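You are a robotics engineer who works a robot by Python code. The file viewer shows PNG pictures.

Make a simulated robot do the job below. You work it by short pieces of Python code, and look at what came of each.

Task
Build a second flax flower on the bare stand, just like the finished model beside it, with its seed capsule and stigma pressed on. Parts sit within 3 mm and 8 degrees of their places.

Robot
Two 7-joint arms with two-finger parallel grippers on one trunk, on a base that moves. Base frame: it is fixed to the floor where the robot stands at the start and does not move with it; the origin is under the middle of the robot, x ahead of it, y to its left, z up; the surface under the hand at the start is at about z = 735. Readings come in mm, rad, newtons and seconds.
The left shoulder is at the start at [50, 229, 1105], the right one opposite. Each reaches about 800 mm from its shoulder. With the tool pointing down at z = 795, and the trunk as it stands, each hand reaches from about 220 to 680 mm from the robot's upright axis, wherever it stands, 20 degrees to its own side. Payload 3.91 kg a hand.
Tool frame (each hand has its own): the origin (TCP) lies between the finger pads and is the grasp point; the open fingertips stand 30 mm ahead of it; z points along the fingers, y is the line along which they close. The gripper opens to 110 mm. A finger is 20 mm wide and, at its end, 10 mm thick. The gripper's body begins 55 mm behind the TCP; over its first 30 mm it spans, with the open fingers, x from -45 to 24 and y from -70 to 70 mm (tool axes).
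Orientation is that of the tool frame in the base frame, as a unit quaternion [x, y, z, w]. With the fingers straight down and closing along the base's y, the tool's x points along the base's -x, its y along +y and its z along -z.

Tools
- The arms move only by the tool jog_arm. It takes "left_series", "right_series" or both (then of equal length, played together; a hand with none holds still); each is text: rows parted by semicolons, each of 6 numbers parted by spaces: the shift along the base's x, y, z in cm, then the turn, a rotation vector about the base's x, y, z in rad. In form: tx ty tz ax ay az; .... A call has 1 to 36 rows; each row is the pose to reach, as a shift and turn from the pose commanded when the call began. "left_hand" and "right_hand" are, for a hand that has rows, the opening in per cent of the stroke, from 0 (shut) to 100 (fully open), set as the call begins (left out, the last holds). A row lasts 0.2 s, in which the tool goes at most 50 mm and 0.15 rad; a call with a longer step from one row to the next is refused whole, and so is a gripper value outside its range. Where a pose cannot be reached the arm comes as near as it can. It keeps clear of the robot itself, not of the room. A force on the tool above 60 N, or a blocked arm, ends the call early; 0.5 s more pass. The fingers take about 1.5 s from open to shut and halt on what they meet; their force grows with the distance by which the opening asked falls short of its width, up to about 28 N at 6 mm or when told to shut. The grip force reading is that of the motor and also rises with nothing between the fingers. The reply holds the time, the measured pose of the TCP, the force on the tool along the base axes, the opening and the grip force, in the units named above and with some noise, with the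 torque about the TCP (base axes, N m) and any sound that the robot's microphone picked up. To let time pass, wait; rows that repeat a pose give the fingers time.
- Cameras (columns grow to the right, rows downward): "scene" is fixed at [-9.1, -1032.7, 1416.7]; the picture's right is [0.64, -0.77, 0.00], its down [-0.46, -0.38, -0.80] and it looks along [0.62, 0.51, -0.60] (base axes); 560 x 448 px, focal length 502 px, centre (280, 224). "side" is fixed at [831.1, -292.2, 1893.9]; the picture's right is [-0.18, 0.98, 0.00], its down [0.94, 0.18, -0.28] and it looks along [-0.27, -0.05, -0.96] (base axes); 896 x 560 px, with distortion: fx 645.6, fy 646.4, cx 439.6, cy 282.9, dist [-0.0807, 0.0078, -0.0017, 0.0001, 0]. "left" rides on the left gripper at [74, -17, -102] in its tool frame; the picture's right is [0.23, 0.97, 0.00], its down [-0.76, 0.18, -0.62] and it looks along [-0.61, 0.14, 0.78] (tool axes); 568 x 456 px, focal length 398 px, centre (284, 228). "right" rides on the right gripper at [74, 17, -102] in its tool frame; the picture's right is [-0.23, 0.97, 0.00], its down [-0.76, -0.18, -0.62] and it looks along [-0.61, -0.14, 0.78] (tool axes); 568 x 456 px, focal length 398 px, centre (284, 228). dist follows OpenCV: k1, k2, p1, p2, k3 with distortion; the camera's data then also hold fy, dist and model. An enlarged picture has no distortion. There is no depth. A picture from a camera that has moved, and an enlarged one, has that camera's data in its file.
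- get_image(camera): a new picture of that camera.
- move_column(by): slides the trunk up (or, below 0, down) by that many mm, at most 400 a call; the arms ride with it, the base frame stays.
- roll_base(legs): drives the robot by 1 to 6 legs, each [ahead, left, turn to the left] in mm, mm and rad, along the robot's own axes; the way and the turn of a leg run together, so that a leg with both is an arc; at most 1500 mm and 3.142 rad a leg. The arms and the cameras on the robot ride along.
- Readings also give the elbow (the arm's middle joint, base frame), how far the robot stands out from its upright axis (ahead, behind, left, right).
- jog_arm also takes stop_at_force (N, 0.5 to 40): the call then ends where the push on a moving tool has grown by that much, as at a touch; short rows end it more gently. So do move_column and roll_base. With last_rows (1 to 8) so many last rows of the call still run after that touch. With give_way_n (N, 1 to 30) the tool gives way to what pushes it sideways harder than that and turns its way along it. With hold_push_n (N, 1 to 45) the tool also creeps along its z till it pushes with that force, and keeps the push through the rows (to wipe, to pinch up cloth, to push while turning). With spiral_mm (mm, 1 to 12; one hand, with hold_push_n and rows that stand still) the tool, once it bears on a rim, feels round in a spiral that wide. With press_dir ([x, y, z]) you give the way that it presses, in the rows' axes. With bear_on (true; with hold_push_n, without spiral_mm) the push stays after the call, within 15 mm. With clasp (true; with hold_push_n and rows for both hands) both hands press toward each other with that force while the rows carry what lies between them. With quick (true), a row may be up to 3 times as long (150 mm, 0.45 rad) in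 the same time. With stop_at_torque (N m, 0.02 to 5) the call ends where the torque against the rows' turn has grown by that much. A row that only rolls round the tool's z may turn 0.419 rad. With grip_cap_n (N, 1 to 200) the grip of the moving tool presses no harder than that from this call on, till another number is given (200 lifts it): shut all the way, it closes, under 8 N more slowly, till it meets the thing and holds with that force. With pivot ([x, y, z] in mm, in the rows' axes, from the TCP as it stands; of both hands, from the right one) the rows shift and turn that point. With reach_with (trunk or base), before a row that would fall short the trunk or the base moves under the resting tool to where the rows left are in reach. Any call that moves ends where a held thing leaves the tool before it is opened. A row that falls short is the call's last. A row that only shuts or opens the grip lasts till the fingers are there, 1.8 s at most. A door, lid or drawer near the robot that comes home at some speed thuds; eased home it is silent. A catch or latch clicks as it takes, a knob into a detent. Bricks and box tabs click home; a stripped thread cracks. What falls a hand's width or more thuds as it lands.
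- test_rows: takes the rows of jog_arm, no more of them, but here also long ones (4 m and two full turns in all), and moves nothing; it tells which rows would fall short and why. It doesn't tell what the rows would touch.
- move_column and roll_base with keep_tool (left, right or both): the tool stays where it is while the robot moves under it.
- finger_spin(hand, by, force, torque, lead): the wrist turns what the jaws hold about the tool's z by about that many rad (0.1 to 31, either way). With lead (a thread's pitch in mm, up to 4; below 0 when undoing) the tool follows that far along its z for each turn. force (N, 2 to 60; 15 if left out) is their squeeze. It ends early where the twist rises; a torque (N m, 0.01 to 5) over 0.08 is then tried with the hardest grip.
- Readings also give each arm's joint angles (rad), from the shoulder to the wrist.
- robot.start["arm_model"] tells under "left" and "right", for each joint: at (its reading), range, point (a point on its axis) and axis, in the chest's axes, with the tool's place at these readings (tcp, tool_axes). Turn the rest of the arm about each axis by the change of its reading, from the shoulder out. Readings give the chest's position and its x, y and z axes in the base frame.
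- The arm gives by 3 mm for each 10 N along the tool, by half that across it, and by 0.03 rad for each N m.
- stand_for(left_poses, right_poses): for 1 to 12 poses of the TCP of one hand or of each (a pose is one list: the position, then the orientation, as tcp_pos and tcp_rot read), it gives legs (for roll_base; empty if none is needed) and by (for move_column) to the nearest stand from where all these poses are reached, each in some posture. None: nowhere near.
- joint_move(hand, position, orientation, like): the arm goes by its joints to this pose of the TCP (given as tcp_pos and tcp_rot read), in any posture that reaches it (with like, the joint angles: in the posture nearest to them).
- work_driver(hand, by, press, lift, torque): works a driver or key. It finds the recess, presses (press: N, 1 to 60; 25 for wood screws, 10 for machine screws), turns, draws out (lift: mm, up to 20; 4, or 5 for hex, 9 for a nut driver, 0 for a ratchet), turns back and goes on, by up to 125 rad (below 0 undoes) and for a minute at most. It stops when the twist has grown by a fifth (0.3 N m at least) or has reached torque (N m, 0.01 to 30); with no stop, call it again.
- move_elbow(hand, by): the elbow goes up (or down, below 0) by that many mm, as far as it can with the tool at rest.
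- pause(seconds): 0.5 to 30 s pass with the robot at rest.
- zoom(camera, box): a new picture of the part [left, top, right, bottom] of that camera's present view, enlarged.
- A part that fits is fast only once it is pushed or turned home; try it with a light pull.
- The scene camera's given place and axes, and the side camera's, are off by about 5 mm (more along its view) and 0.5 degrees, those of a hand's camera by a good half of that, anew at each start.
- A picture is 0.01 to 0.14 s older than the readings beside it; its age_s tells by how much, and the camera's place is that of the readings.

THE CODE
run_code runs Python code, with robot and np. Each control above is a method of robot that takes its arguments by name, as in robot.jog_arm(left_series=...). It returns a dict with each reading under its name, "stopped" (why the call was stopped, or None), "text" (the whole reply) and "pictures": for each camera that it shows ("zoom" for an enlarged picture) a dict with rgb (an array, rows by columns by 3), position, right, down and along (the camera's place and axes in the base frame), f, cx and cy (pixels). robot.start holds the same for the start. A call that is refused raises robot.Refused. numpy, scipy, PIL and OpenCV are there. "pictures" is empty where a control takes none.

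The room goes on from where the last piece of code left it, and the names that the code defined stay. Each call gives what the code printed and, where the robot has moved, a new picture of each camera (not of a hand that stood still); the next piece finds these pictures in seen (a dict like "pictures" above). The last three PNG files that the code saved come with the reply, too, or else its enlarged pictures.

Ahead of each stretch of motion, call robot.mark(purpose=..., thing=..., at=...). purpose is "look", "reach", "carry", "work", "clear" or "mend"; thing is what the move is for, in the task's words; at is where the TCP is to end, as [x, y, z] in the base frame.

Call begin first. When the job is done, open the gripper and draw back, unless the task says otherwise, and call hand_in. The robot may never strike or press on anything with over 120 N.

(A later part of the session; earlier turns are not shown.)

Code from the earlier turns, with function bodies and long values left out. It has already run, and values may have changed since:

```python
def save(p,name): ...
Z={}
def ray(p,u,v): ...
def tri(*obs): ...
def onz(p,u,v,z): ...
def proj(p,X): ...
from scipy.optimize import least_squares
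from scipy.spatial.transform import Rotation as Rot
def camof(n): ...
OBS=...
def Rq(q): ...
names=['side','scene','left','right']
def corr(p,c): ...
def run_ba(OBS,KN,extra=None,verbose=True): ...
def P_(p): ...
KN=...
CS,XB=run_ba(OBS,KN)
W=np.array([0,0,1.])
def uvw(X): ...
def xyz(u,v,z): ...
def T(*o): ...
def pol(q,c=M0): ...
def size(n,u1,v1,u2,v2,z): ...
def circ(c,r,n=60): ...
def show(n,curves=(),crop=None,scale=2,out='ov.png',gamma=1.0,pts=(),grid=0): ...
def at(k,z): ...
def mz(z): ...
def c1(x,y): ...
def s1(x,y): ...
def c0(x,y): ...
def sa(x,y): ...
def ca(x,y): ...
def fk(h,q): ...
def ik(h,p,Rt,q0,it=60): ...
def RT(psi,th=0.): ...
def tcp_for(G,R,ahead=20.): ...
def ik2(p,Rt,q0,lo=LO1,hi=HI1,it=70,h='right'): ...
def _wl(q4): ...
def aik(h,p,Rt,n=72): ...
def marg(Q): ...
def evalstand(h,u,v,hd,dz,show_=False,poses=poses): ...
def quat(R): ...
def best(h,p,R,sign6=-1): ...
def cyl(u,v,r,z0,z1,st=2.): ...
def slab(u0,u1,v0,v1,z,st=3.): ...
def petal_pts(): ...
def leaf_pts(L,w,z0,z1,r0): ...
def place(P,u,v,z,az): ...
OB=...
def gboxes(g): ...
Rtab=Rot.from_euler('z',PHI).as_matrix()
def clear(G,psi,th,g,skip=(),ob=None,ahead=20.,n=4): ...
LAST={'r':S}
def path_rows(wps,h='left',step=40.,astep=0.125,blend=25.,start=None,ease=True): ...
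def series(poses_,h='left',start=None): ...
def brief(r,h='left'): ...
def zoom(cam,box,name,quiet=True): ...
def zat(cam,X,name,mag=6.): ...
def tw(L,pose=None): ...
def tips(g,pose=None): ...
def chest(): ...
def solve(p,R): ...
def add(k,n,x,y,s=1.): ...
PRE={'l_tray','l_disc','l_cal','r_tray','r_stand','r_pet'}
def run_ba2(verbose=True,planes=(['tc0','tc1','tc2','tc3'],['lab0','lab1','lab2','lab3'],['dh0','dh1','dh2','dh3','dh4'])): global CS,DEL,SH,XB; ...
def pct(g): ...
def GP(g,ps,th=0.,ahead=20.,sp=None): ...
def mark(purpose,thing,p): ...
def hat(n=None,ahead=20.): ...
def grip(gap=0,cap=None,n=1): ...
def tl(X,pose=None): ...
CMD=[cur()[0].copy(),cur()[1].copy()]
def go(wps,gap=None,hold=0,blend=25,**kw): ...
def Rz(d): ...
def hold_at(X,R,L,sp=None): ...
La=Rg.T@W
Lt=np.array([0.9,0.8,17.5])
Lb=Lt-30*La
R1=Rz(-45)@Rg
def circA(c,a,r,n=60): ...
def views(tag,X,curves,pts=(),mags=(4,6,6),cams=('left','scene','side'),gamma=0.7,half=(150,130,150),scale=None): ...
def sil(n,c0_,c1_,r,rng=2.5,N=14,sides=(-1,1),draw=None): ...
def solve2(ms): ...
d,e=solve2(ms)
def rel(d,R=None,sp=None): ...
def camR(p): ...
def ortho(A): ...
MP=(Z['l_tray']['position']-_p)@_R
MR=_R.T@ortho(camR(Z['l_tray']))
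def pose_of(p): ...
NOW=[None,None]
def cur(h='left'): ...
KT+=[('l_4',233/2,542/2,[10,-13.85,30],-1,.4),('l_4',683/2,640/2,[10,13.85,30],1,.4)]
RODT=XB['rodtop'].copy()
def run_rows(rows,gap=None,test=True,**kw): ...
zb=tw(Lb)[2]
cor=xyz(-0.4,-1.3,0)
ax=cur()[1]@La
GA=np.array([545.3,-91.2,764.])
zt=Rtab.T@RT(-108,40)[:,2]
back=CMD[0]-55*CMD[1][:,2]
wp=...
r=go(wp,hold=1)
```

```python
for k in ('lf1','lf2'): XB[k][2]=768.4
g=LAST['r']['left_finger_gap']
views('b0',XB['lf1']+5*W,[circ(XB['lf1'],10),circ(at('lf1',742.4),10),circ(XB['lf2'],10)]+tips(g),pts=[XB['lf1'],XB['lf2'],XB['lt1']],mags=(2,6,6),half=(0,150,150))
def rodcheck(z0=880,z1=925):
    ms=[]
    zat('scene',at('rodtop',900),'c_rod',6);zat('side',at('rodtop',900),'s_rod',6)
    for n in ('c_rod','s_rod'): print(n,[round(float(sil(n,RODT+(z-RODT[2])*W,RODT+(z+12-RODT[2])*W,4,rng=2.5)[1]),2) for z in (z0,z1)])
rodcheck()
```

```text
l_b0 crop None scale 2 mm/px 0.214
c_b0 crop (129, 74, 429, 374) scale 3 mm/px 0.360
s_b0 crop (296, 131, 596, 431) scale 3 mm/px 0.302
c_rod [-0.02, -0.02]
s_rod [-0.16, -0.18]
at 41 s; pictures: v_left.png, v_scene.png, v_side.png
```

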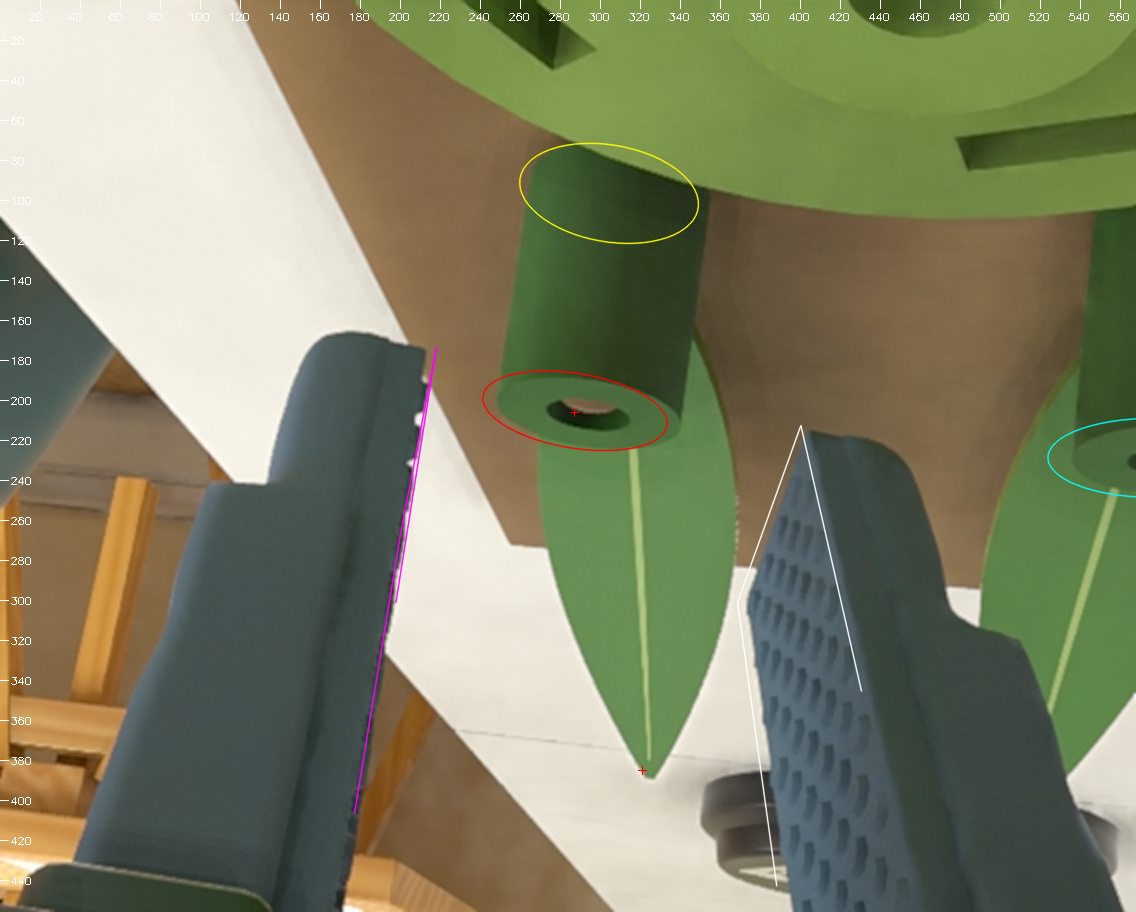

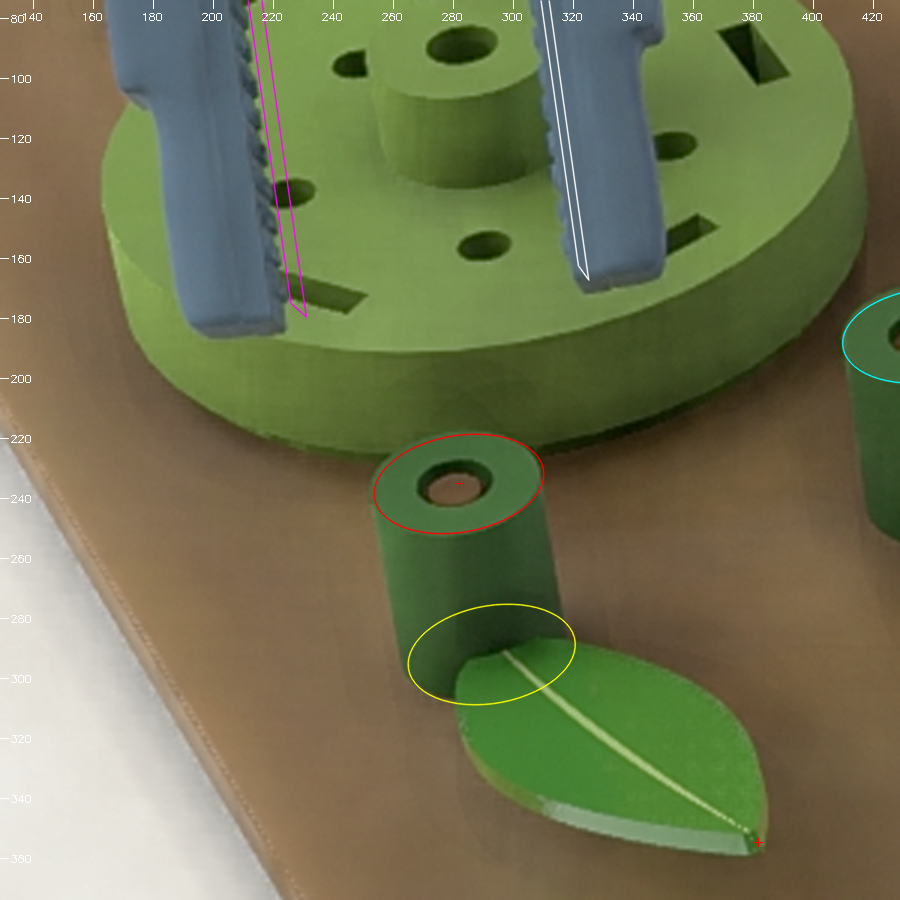

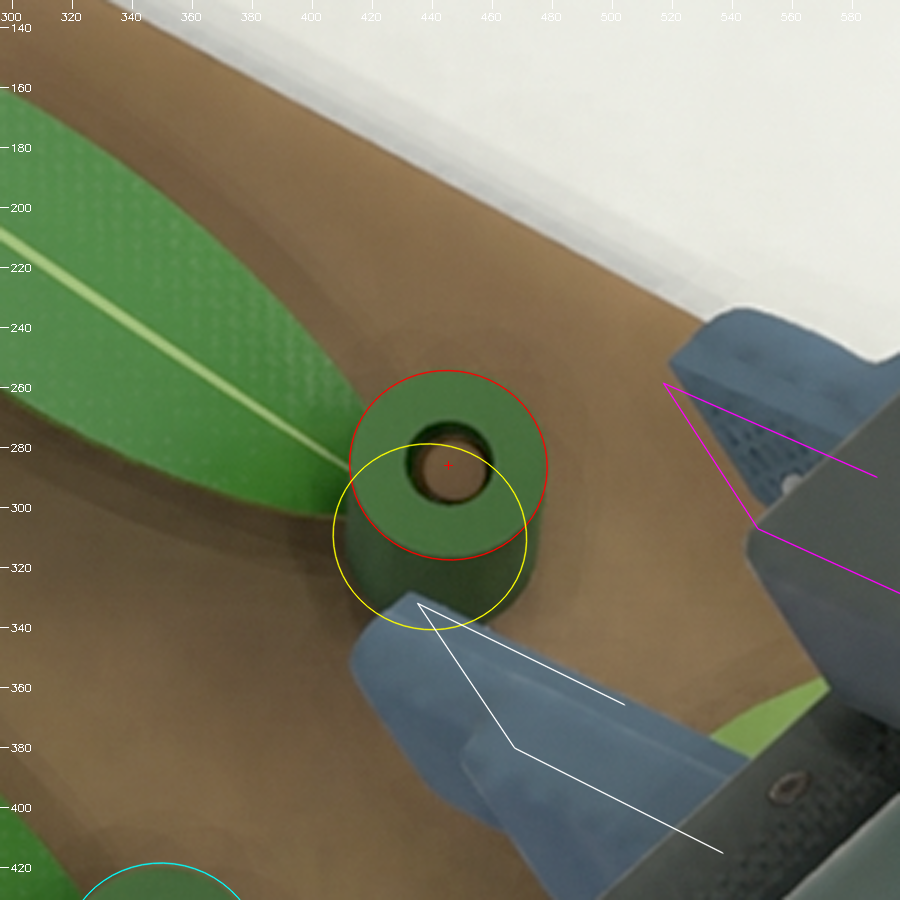

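```python
print('before',uvw(LAST['r']['left_tcp_pos']),uvw(cur()[0]),LAST['r']['chest position'])
for i in range(2):
    r=robot.pause(seconds=0.5);LAST['r']=r
    print(r['clock'],uvw(r['left_tcp_pos']),r['left_tcp_rot'],'cam',uvw(cur()[0]),r['chest position'],r['robot x, y, heading'],r['left_contact_force'])
    zat('left',XB['lf1'],'l_t',2);zat('scene',XB['lf1'],'c_t',6)
    print('  hub in hand picture',sil('l_t',XB['lf1']-3*W,XB['lf1']-12*W,10,rng=3)[1:], 'same as before:',np.abs(Z['c_t']['rgb'].astype(float)-Z['c_b0']['rgb']).mean().round(1))
```

```text
before [556.6 -56.9 805.6] [557.9 -54.5 806.2] [65.4, -390.2, 1172.7]
41.1 [556.7 -57.  805.8] [0.841, 0.419, -0.306, 0.153] cam [558.  -54.6 806.5] [65.4, -390.2, 1172.8] [67.1, -390.0, -0.674] [0.1, 0.4, -0.5]
  hub in hand picture (np.float64(1.500000000000004), {-1: 1.48, 1: 1.52}) same as before: 8.6
41.7 [556.6 -56.9 805.9] [0.841, 0.419, -0.306, 0.153] cam [558.1 -54.5 806.5] [65.4, -390.2, 1172.8] [67.1, -390.0, -0.674] [-0.6, 0.3, 0.2]
  hub in hand picture (np.float64(1.520000000000004), {-1: 1.48, 1: 1.56}) same as before: 8.7
at 42 s; pictures: scene, side, 126_zoom.png, 130_zoom.png, 132_zoom.png
```

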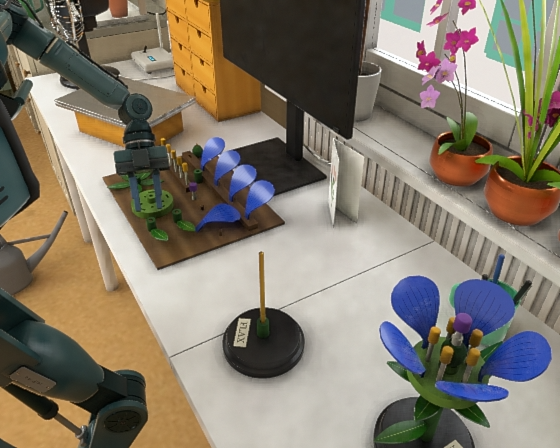

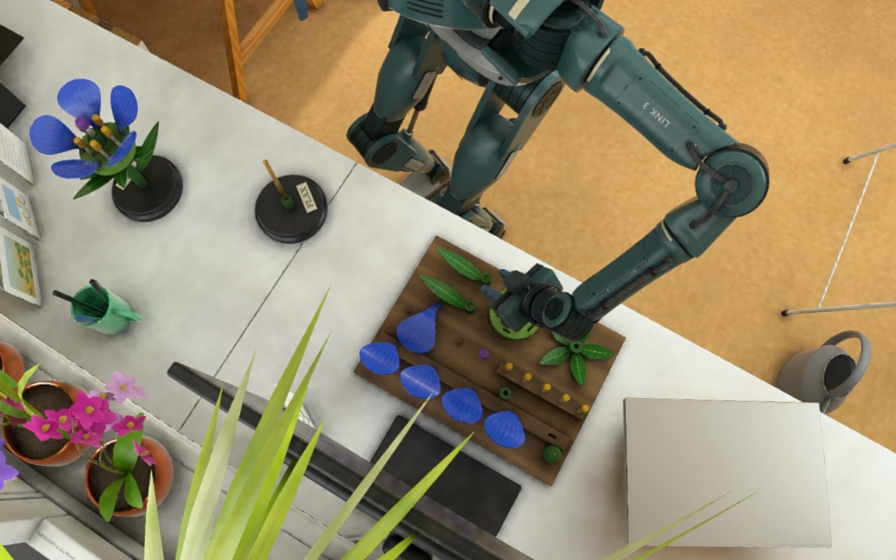

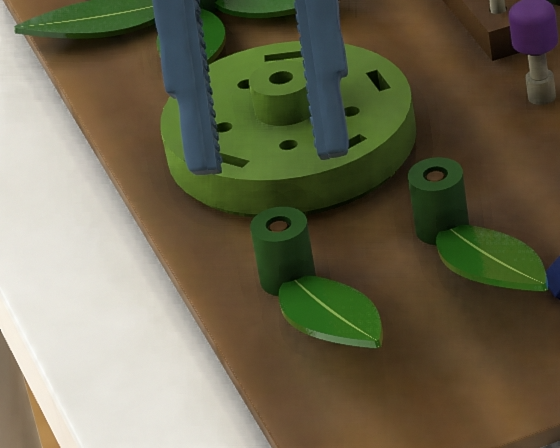

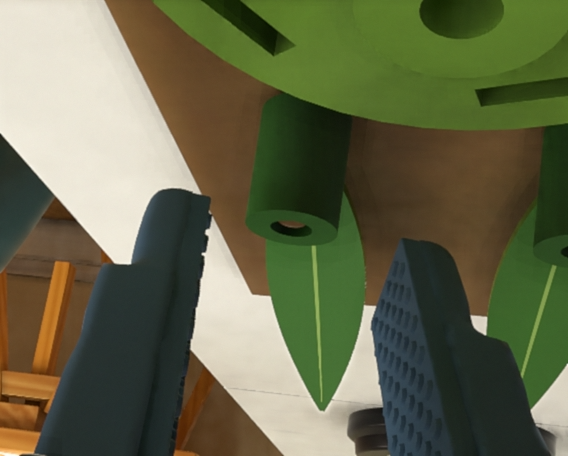

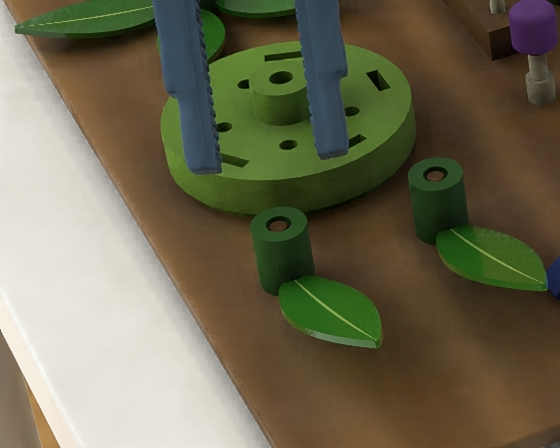

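```python
# reply readings noted so far, with the pictures taken at those poses
RD={'l_tray':[455.5,-40.0,1074.7],'l_1':[394.2,-707.7,1135.2],'l_2':[493.1,-467.2,1048.9],'l_4':xyz(669.9,-26.,829.4),'l_5':xyz(702.1,-15.9,787.),'l_a1':xyz(591.1,-481.2,991.7),'l_a2':xyz(589.6,-480.8,946.2),'l_a3':xyz(589.6,-479.8,805.0),'l_t':r['left_tcp_pos']}
A=[];b=[]
for n,t in RD.items():
    R=pose_of(Z[n])[1];A.append(np.c_[R,np.eye(3)]);b.append(Z[n]['position']-np.array(t))
w=np.repeat([0.2 if n=='l_4' else 1 for n in RD],3)
x=np.linalg.lstsq(np.vstack(A)*w[:,None],np.concatenate(b)*w,rcond=None)[0];print(x.round(2))
for n,a_,b_ in zip(RD,A,b): print(n,(a_@x-b_).round(2))
```

```text
[  73.39  -17.81 -102.88    0.91    0.38   -0.73]
l_tray [0.46 0.52 0.6 ]
l_1 [-0.28  0.21  0.46]
l_2 [ 0.34  0.27 -0.14]
l_4 [-1.3  -1.14  1.67]
l_5 [ 0.28 -0.92 -0.24]
l_a1 [0.37 0.53 0.12]
l_a2 [-0.33 -0.25 -0.11]
l_a3 [-0.39  0.2  -0.19]
l_t [-0.42 -0.52 -0.56]
at 42 s; pictures: none, as the robot has not moved
```

```python
zoom('left',[240,0,540,241],'l_b1');zat('scene',tw([0,0,25]),'c_b1',6);zat('side',tw([0,0,25]),'s_b1',6)
show('l_b1',[],pts=[XB[k] for k in('lf1','lf2','lt1','lt2','dhub','dh0','dh1')],scale=2.5,grid=20,gamma=0.7,out='ov1.png')
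show('c_b1',tips(33.8+1.6),crop=(180,130,400,300),scale=5,grid=20,gamma=0.7,out='ov2.png')
show('s_b1',tips(33.8+1.6),crop=(350,170,570,390),scale=4,grid=20,gamma=0.7,out='ov3.png')
```

```text
at 42 s; pictures: ov1.png, ov2.png, ov3.png
```

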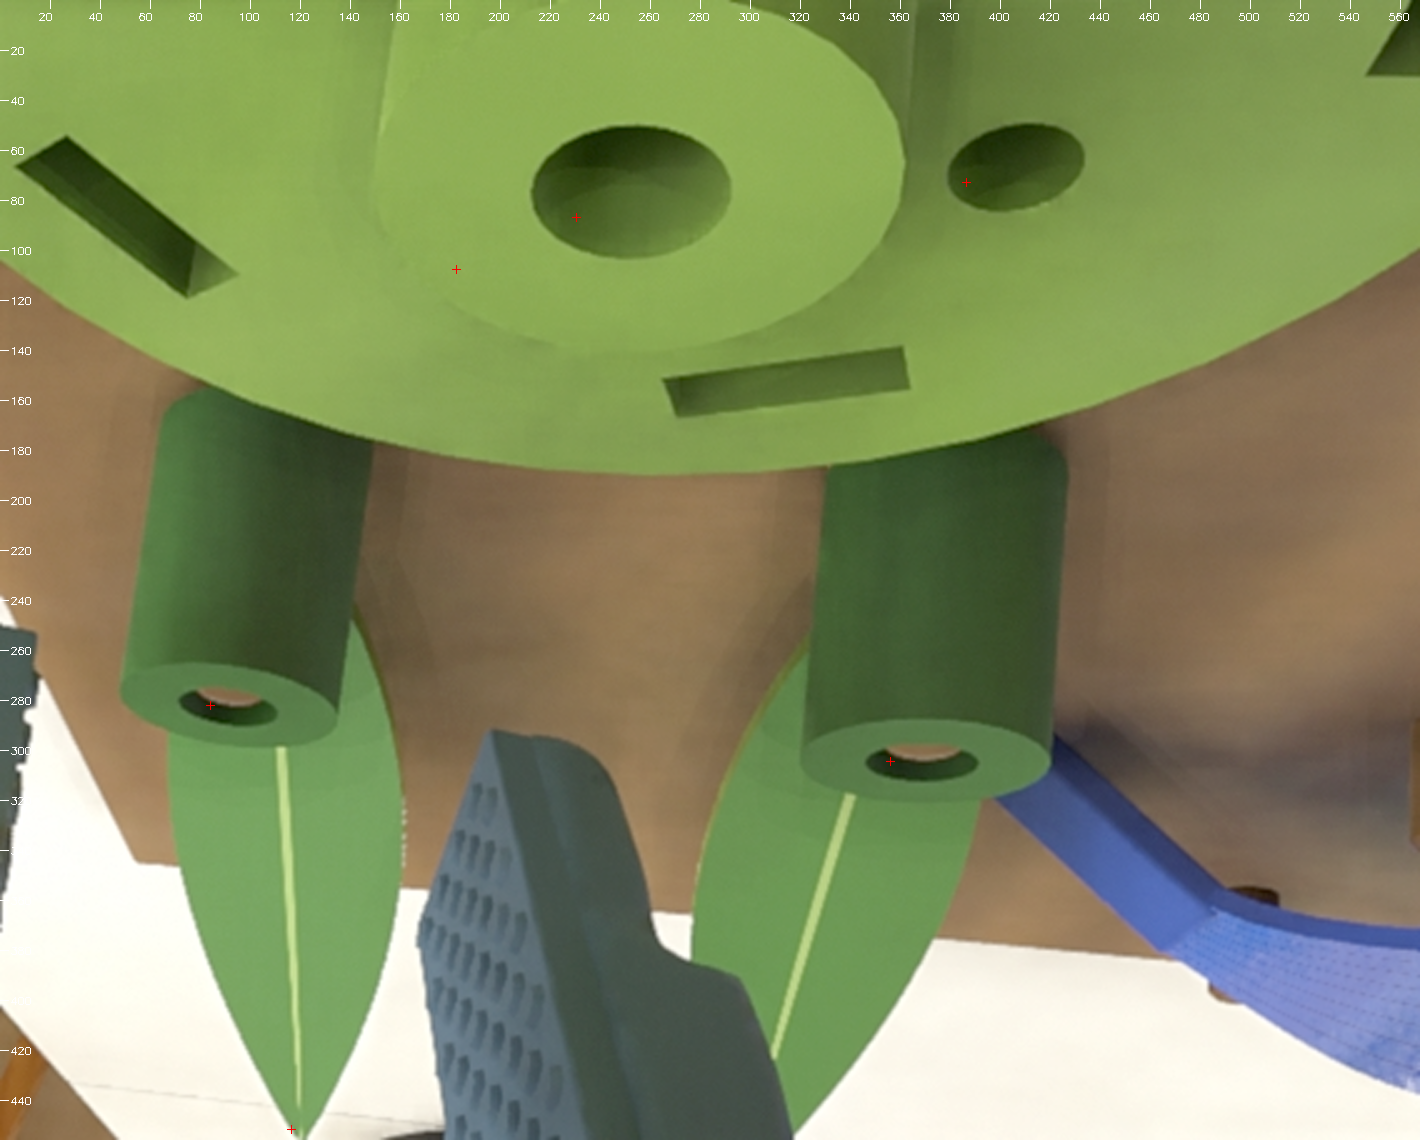

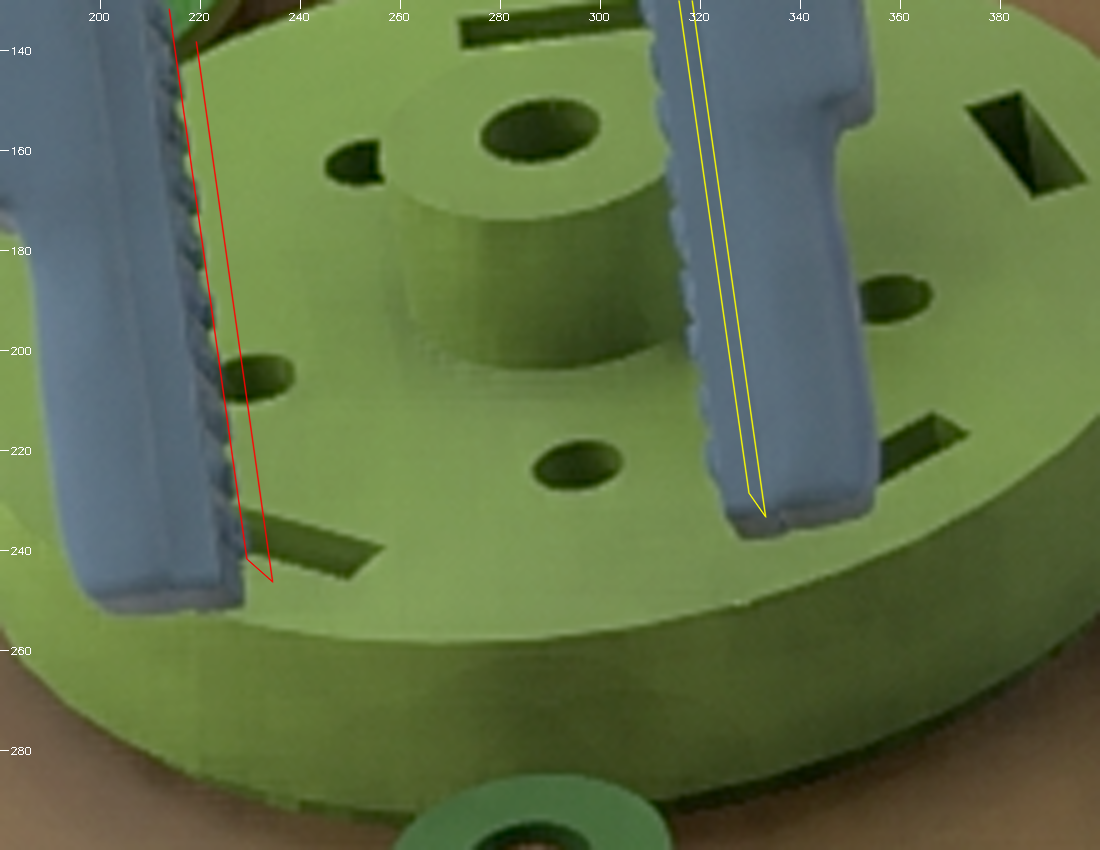

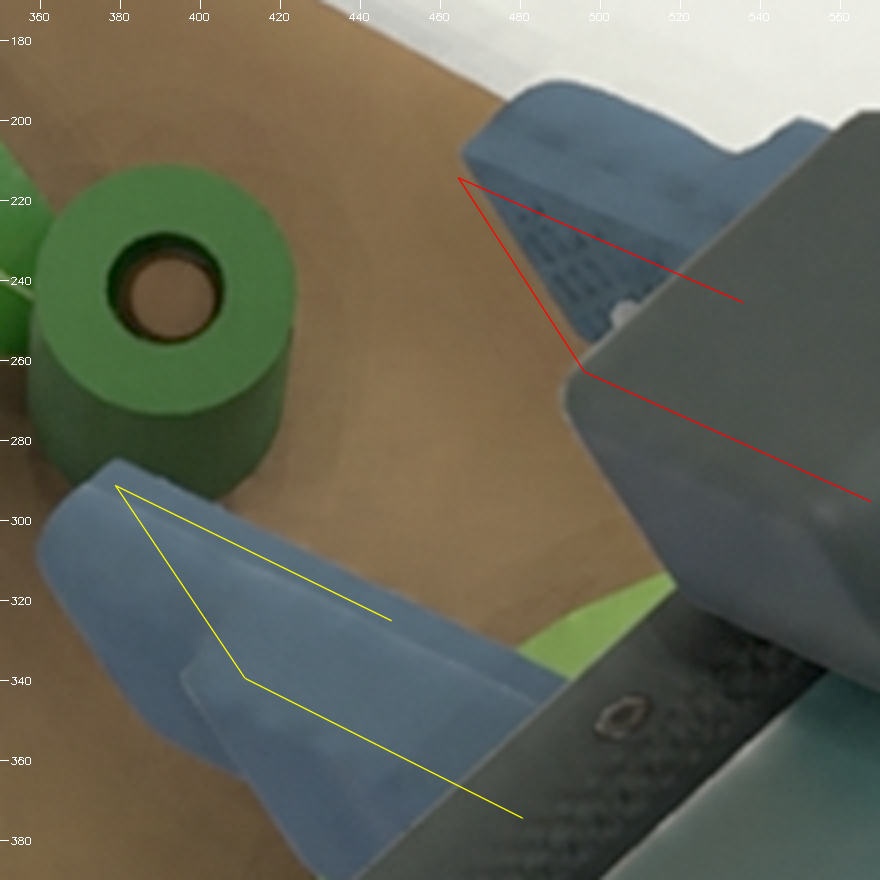

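```python
for k,x,y in [('lf1',228,706),('lf2',922,762),('dhub',631,191),('dh1',1016,167)]: add(k,'l_b1',x,y,2.5)
add('lt1','l_b0',649,772,2)
OBS['lf1']=[o for o in OBS['lf1'] if o[0]!='c_b']+[('c_b0',129+455/3,74+482/3)]
OBS['lf2']=[o for o in OBS['lf2'] if o[0]!='c_b']
OBS['dhub'].append(('c_b1',180+540/5,130+130/5));OBS['dh0'].append(('c_b1',180+577/5,130+465/5))
LINK={'c_1':'l_1','c_b1':'l_b1','s_b1':'l_b1'}
KT+=[('c_b1',180+243/5,130+607/5,[10,-16.9,30],-1,.5),('c_b1',180+738/5,130+540/5,[10,16.9,30],1,.5),('s_b1',350+459/4,170+152/4,[-10,-16.9,30],-1,.5),('s_b1',350+117/4,170+457/4,[-10,16.9,30],1,.5),
     ('l_b1',489/2.5,729/2.5,[10,16.9,30],1,.4),('l_b1',416/2.5,937/2.5,[-10,16.9,30],1,.4),('l_b0',426/2,348/2,[10,-16.9,30],-1,.4)]
MP0=MP.copy();MR0=MR.copy()
def run_ba2(verbose=True,planes=(['tc0','tc1','tc2','tc3'],['lab0','lab1','lab2','lab3'],['dh0','dh1','dh2','dh3','dh4'])):
    global CS,XB,SH,DEL,MP,MR
    keys=list(OBS)
    used=sorted({o[0] for k in keys for o in OBS[k] if o[0][0] in 'lr'}|set(LINK.values())|{k[0] for k in KT if k[0][0]=='l'})
    def shot(n): return 'pre'+n[0] if n in PRE else tuple(np.round(Z[n]['position']/3))
    shots=sorted({shot(n) for n in used},key=str);ns=len(shots);o0=31
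    X0=np.array([XB[k] if k in XB else tri(*OBS[k])[0] for k in keys])
    def res(x,det=False):
        cs={n:x[6*i:6*i+6] for i,n in enumerate(names)};dl=x[24];mp=MP0+x[25:28];mr=Rot.from_rotvec(x[28:31]).as_matrix()@MR0
        sh=dict(zip(shots,x[o0:o0+6*ns].reshape(-1,6)));X=dict(zip(keys,x[o0+6*ns:].reshape(-1,3)))
        pc={}
        def stated(n):
            q=dict(Z[n])
            if n[0] in 'lr':
                s=sh[shot(n)];Rs=Rot.from_rotvec(s[3:]).as_matrix();q['position']=q['position']+s[:3]
                for a in ('right','down','along'): q[a]=Rs@q[a]
            return q
        def pic(n):
            if n not in pc: pc[n]=corr(stated(n),cs[camof(n)])
            return pc[n]
        r=[];d={}
        for k in keys:
            for n,u,v in OBS[k]:
                p=pic(n);dist=(X[k]-p['position'])@p['along']
                e=(proj(p,X[k])-[u,v])*dist/p['f'];r+=list(e/(0.8 if k.startswith('tc') else 0.35));d[(k,n)]=e
        for n,u,v,L,sd,sg in KT:
            p=pic(n);q=stated(LINK.get(n,n));R=ortho(camR(q))@mr.T;Wp=q['position']+R@(np.array(L)+[0,sd*dl,0]-mp);dist=(Wp-p['position'])@p['along']
            e=(proj(p,Wp)-[u,v])*dist/p['f'];r+=list(e/sg);d[('kt',n,u)]=e
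        for n,u,v,Wp in KN:
            p=pic(n);dist=(Wp-p['position'])@p['along']
            e=(proj(p,Wp)-[u,v])*dist/p['f'];r+=list(e/3.5)
        for n in names:
            s=1 if n in('side','scene') else 0.6
            r+=list(cs[n][:3]/(np.array([3,3,5])*s))+list(cs[n][3:]/(0.006*s))
        for s in shots: r+=list(sh[s]/(np.array([2,2,1,.002,.002,.003]) if isinstance(s,str) else np.array([.4,.4,.4,.0012,.0012,.0012])))
        r+=[(dl-0.5)/0.7]+list(x[25:28]/2)+list(x[28:31]/0.002)
        for g in planes:
            z=np.array([X[k][2] for k in g]);r+=list((z-z.mean())/0.3)
        return (cs,X,d,sh,dl,mp,mr) if det else np.array(r)
    sc6=[1,1,1,.002,.002,.002]
    x0=np.r_[np.concatenate([CS[n] for n in names]),0.8,MP-MP0,np.zeros(3),np.zeros(6*ns),X0.ravel()]
    s=least_squares(res,x0,loss='soft_l1',x_scale=np.r_[np.tile(sc6,4),1,sc6,np.tile(sc6,ns),np.ones(X0.size)],max_nfev=15)
    old=XB;CS,XB,d,SH,DEL,MP,MR=res(s.x,True);NOW[0]=None
    if verbose:
        for n in names: print(n,CS[n][:3].round(1),np.degrees(CS[n][3:]).round(2))
        print('mount',MP.round(2),(MP-MP0).round(2))
        for k in SH: print(k if isinstance(k,str) else uvw(3*np.array(k)),SH[k][:3].round(1),np.degrees(SH[k][3:]).round(2))
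        print('delta',round(DEL,2),'big',[(k,e.round(1)) for k,e in d.items() if np.abs(e).max()>0.7]);print('rms',np.sqrt(np.mean([e**2 for e in d.values()])).round(2))
        for k in ('rodtop','sp1','sp2','lf1','lf2','dhub','chub','cappin','lab0'): print(k,uvw(XB[k]),(XB[k]-old[k]).round(1))
run_ba2()
for n,t in RD.items(): print(n,'reading - camera pose',uvw(np.array(t)-pose_of(Z[n])[0]))
```

```text
side [-0.2 -0.6  1.1] [-0.04  0.26  0.05]
scene [ 3.4 -1.9 -2.4] [-0.47  0.1  -0.03]
left [-1.5 -0.9  1.2] [-0.01 -0.18  0.02]
right [0.6 0.7 0.9] [-0.1  -0.12  0.12]
mount [  73.65  -17.39 -102.34] [ 0.71  0.57 -0.79]
[ 475.1 -444.8 1026. ] [-0.   0.1 -0.1] [0.01 0.01 0.01]
[ 530.3 -530.4 1236. ] [-0.1  0.1  0. ] [0.   0.01 0.  ]
[ 547.3 -295.9 1152. ] [ 0.3 -0.1  0.1] [-0.02 -0.06 -0.02]
[565.5 -83.1 864. ] [0.  0.  0.1] [ 0.   -0.01  0.  ]
[577.   66.9 837. ] [-0.2 -0.1 -0.2] [ 0.03 -0.    0.01]
prel [-1.6  0.3  0.3] [-0.01  0.02 -0.06]
prer [1.2 0.4 0.1] [-0.01 -0.03 -0.12]
delta 0.83 big [(('tc0', 'r_tray'), array([0.9, 1.3])), (('tc2', 'c_c'), array([-0.2,  0.8])), (('tc2', 'l_cal'), array([0.2, 1.6]))]
rms 0.23
rodtop [ 601.6 -485.5  939.3] [ 0.2 -0.6 -0.2]
sp1 [713.  -10.5 772.2] [ 1.4 -0.4 -0.4]
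sp2 [713.8  37.8 771.9] [ 1.5 -0.4 -0.4]
lf1 [546.2 -91.  768.4] [ 0.8 -0.1 -0. ]
lf2 [606.2 -91.2 768.1] [ 1.2 -0.3 -0.3]
dhub [576.3 -12.2 776. ] [ 1.4 -0.1 -0.7]
chub [576.8 109.9 762. ] [ 1.6 -0.2 -0.3]
cappin [765.3 158.4 778.7] [ 1.7 -0.5 -0.3]
lab0 [ 582.5 -433.7  759.9] [ 0.5 -0.4 -0.4]
l_tray reading - camera pose [-0.8  0.3  0.8]
l_1 reading - camera pose [-1.2 -0.1  0.6]
l_2 reading - camera pose [-0.8  0.1  0. ]
l_4 reading - camera pose [-1.6 -1.8  1.8]
l_5 reading - camera pose [-0.2 -1.  -0.1]
l_a1 reading - camera pose [-0.3  0.3  0.3]
l_a2 reading - camera pose [-0.7 -0.7  0. ]
l_a3 reading - camera pose [-0.9 -0.3 -0.1]
l_t reading - camera pose [-0.6 -1.5 -0.4]
at 42 s; pictures: none, as the robot has not moved
```

```python
for k in OB: OB[k]=OB[k]+[1.7,0.4,-0.6]
RODT=XB['rodtop'].copy()
def got(wps,**kw):
    """like go, but the last poses are meant for the true (camera-derived) tool"""
    p,R=cur();dp=CMD[0]-p;dR=CMD[1]@R.T
    return go([(w[0]+dp,dR@w[1])+tuple(w[2:]) for w in wps],**kw)
GA=np.array([546.1,-90.8,764.])
mark('reach','lower leaf',GP(GA,-108,40)[0])
r=got([GP(GA,-108,40,sp=12.)],blend=15,hold=1)
print('G',uvw(tw([0,0,20])),'hub top in tool',tl(XB['lf1']).round(1))
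if abs(tl(XB['lf1'])[1])<1.5:
    r=grip(0,cap=22)
    views('b2',XB['lf1'],[circ(XB['lf1'],10),circ(at('lf1',742),10)],pts=[XB['lf1'],XB['lt1']],mags=(2,6,6),half=(0,150,150))
```

```text
t 43.0 rows 5  tcp [550.4 -80.3 777.9] F(uvz) [ 0.2 -0.3  0.3] gap 33.8 grip 0.1 q [ 1.59  1.58 -2.49  1.79  2.39 -0.76 -2.05]
   off last row [ 1.4  0.5 -1.3] deg [ 0.24 -0.03  0.01] reading-settled [-1.5  0.2  1.8]
G [546.3 -92.5 762.5] hub top in tool [-2.6 -0.6 14.6]
t 44.1 stopped None tcp [549.1 -80.2 779.7] F [0.7, -0.8, -0.6] gap 18.0 grip 21.6 q [ 1.59  1.58 -2.49  1.79  2.39 -0.75 -2.05]
l_b2 crop None scale 2 mm/px 0.174
c_b2 crop (130, 74, 430, 374) scale 3 mm/px 0.361
s_b2 crop (296, 131, 596, 431) scale 3 mm/px 0.304
at 44 s; pictures: scene, left, side, v_left.png, v_scene.png, v_side.png
```

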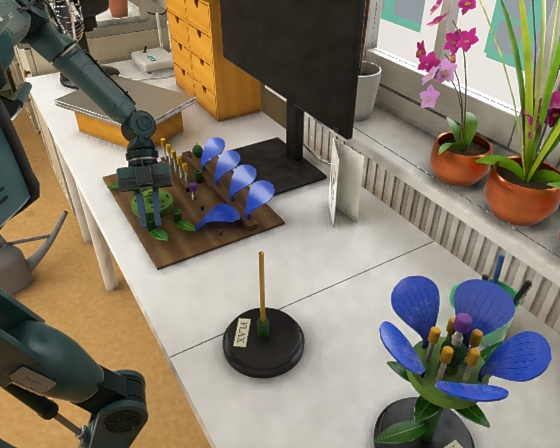

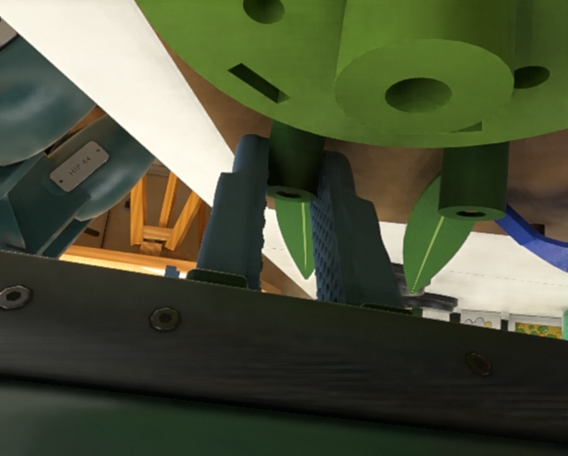

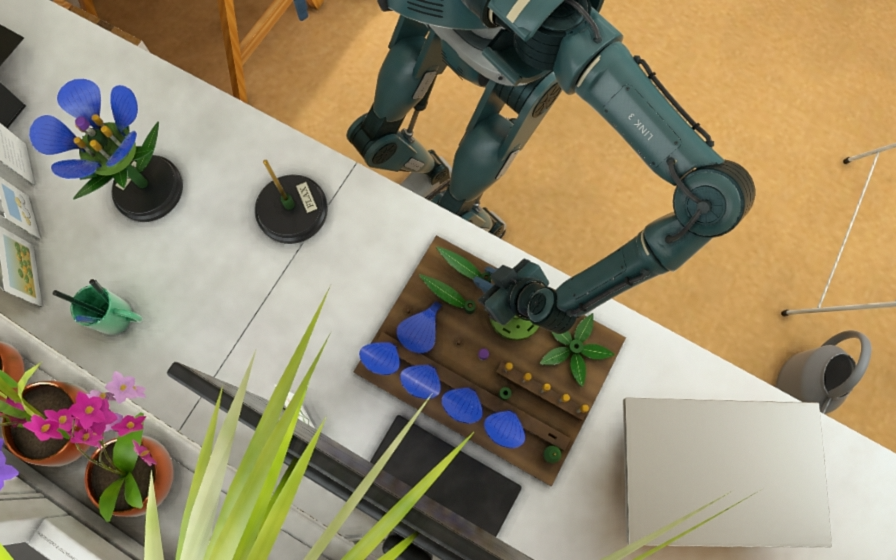

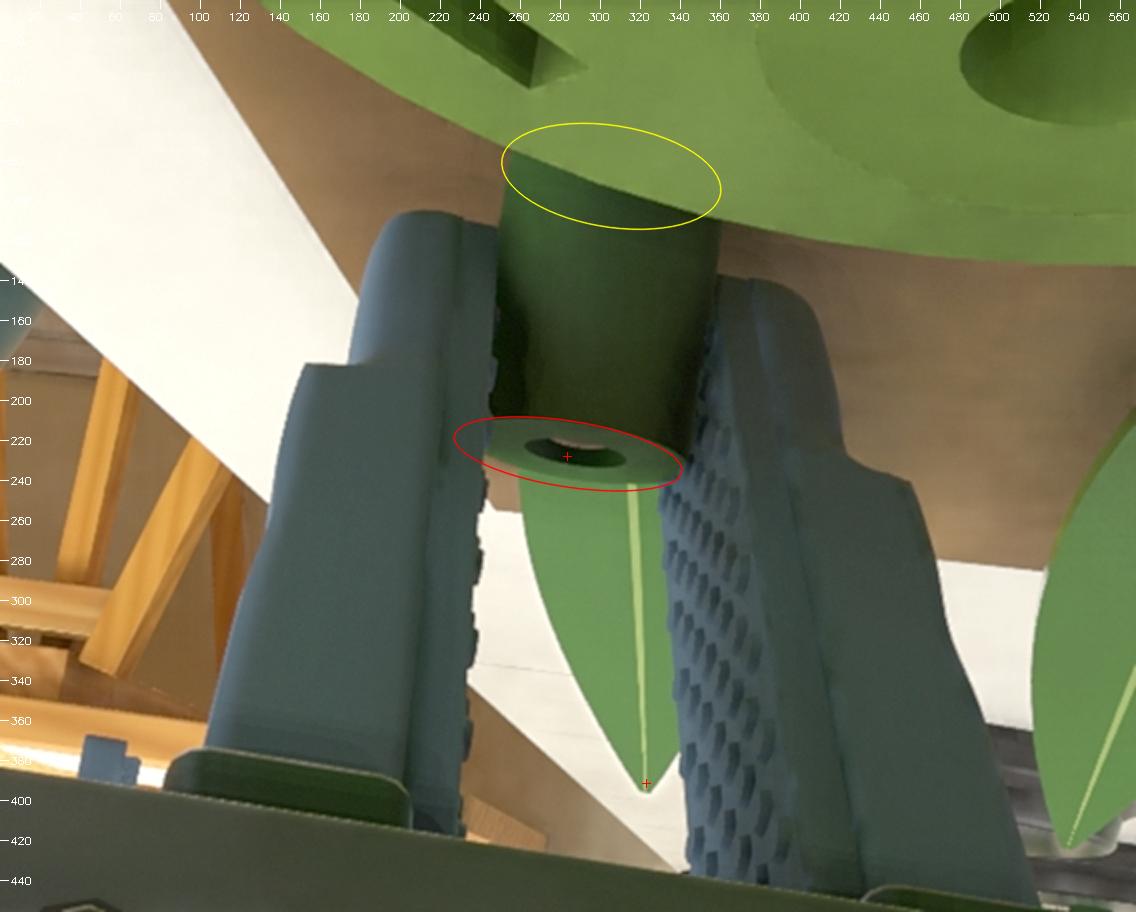

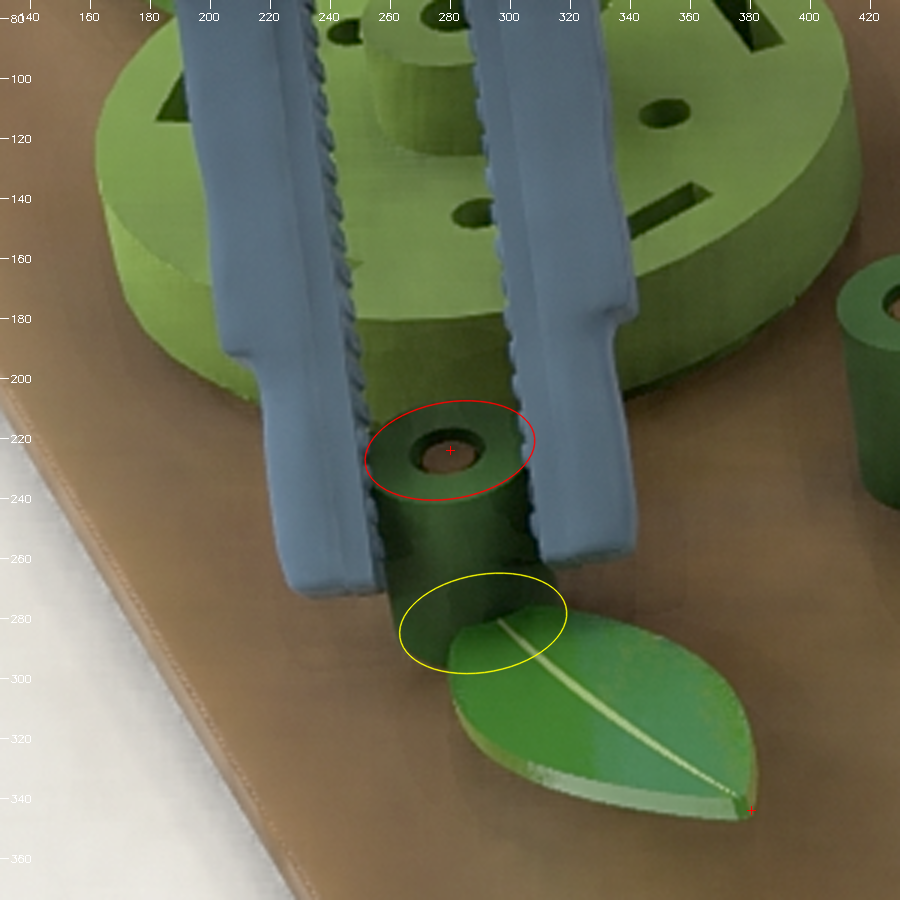

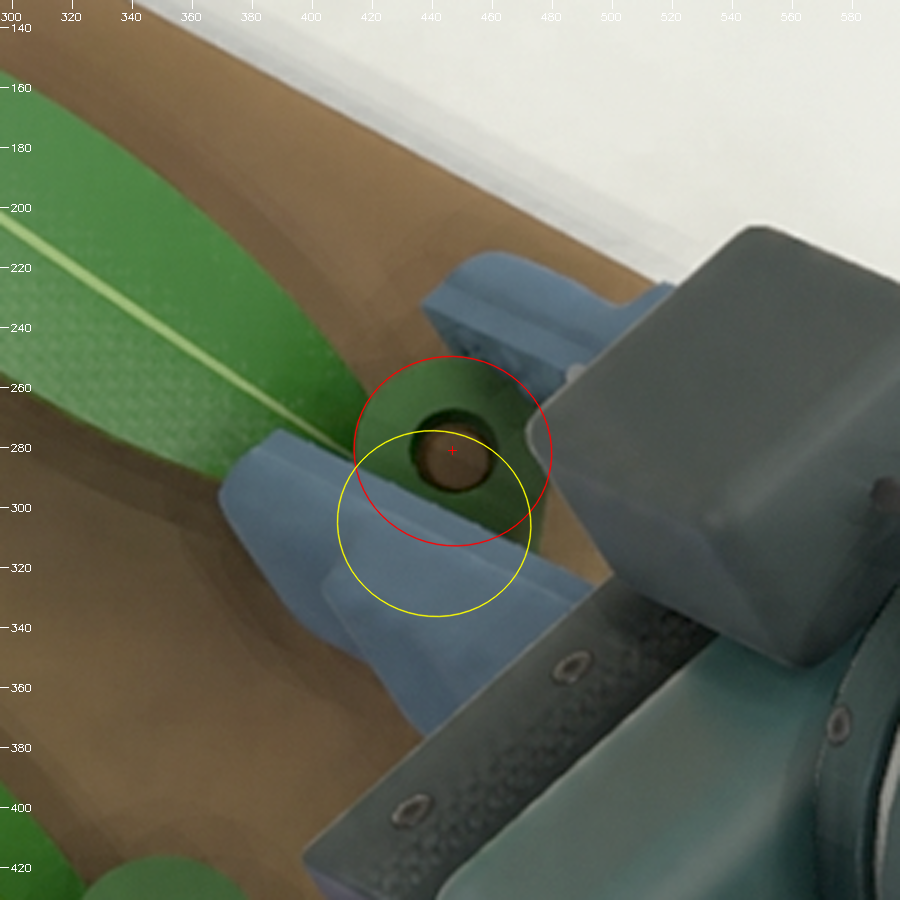

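```python
pg,Rg=cur();print(uvw(pg),'tip',uvw(XB['lt1']),'model tip',uvw(XB['mleafA']),'labels',uvw(XB['lab0']))
fw=Rtab@np.array([np.cos(np.radians(-108)),np.sin(np.radians(-108)),0])
aw=W*np.cos(np.radians(2.7))+fw*np.sin(np.radians(2.7))
La=Rg.T@aw;La[1]=0;La/=np.linalg.norm(La);Lt=tl(XB['lf1']);Lt[1]=0;Lb=Lt-26*La;Ltip=tl(XB['lt1']);print(Lt.round(1),La.round(3))
def upright(La,Ldir,az):
    """tool orientation that stands the tool-frame axis La upright and points Ldir to the table azimuth az"""
    e3=La/np.linalg.norm(La);e1=Ldir-(Ldir@e3)*e3;e1/=np.linalg.norm(e1);A=np.c_[e1,np.cross(e3,e1),e3]
    return Rtab@Rz(az)@A.T
lab=np.array([uvw(XB['lab%d'%i]) for i in range(4)]);e=(lab[3]-lab[0])+(lab[2]-lab[1]);LABAZ=(np.degrees(np.arctan2(e[1],e[0]))-90)%360;print('label az',LABAZ)
R1=upright(La,Ltip-Lt,LABAZ-90)
B0=tw(Lb)
def Rmid(f): return Rot.from_rotvec(f*Rot.from_matrix(R1@Rg.T).as_rotvec()).as_matrix()@Rg
wp=[hold_at(B0+34*W,Rg,Lb,14.),hold_at(xyz(575,-120,850),Rmid(0.12),Lb),hold_at(xyz(665,-290,940),Rmid(0.55),Lb),hold_at(RODT+xyz(15,50,30),Rmid(0.92),Lb),hold_at(RODT+22*W,R1,Lb),hold_at(RODT+9*W,R1,Lb,10.)]
mark('carry','lower leaf onto the rod',hold_at(at('rodtop',790),R1,Lb)[0])
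r=got(wp,hold=1)
if r:
    print('bottom',uvw(tw(Lb)),'rod',uvw(RODT));ax=cur()[1]@La
    views('b3',tw(Lb)+5*W,[circA(tw(Lb),ax,10),circA(tw(Lt),ax,10),circ(RODT-2.3*W,4)],pts=[RODT,tw(Lt)],mags=(3,6,6),half=(0,110,110))
```

```text
[550.4 -80.4 777.8] tip [ 546.2 -196.4  785.7] model tip [ 601.7 -760.4  838.1] labels [ 582.5 -433.7  759.9]
[-2.6  0.  14.6] [-0.678  0.    -0.735]
label az 143.8021350311297
t 49.7 rows 27  tcp [ 591.8 -494.1  983.9] F(uvz) [ 0.5 -0.5 -0.8] gap 18.0 grip 21.5 q [ 1.81 -0.13 -1.95  1.59  1.45 -1.81  2.63]
   off last row [ 1.1 -1.2 -0.7] deg [-0.27  0.42  0.15] reading-settled [-0.2  0.1  0.5]
bottom [ 601.1 -487.5  948.8] rod [ 601.6 -485.5  939.3]
l_b3 crop None scale 2 mm/px 0.119
c_b3 crop (169, 114, 389, 334) scale 4 mm/px 0.242
s_b3 crop (342, 172, 562, 392) scale 4 mm/px 0.275
at 50 s; pictures: scene, left, side, v_left.png, v_scene.png, v_side.png
```

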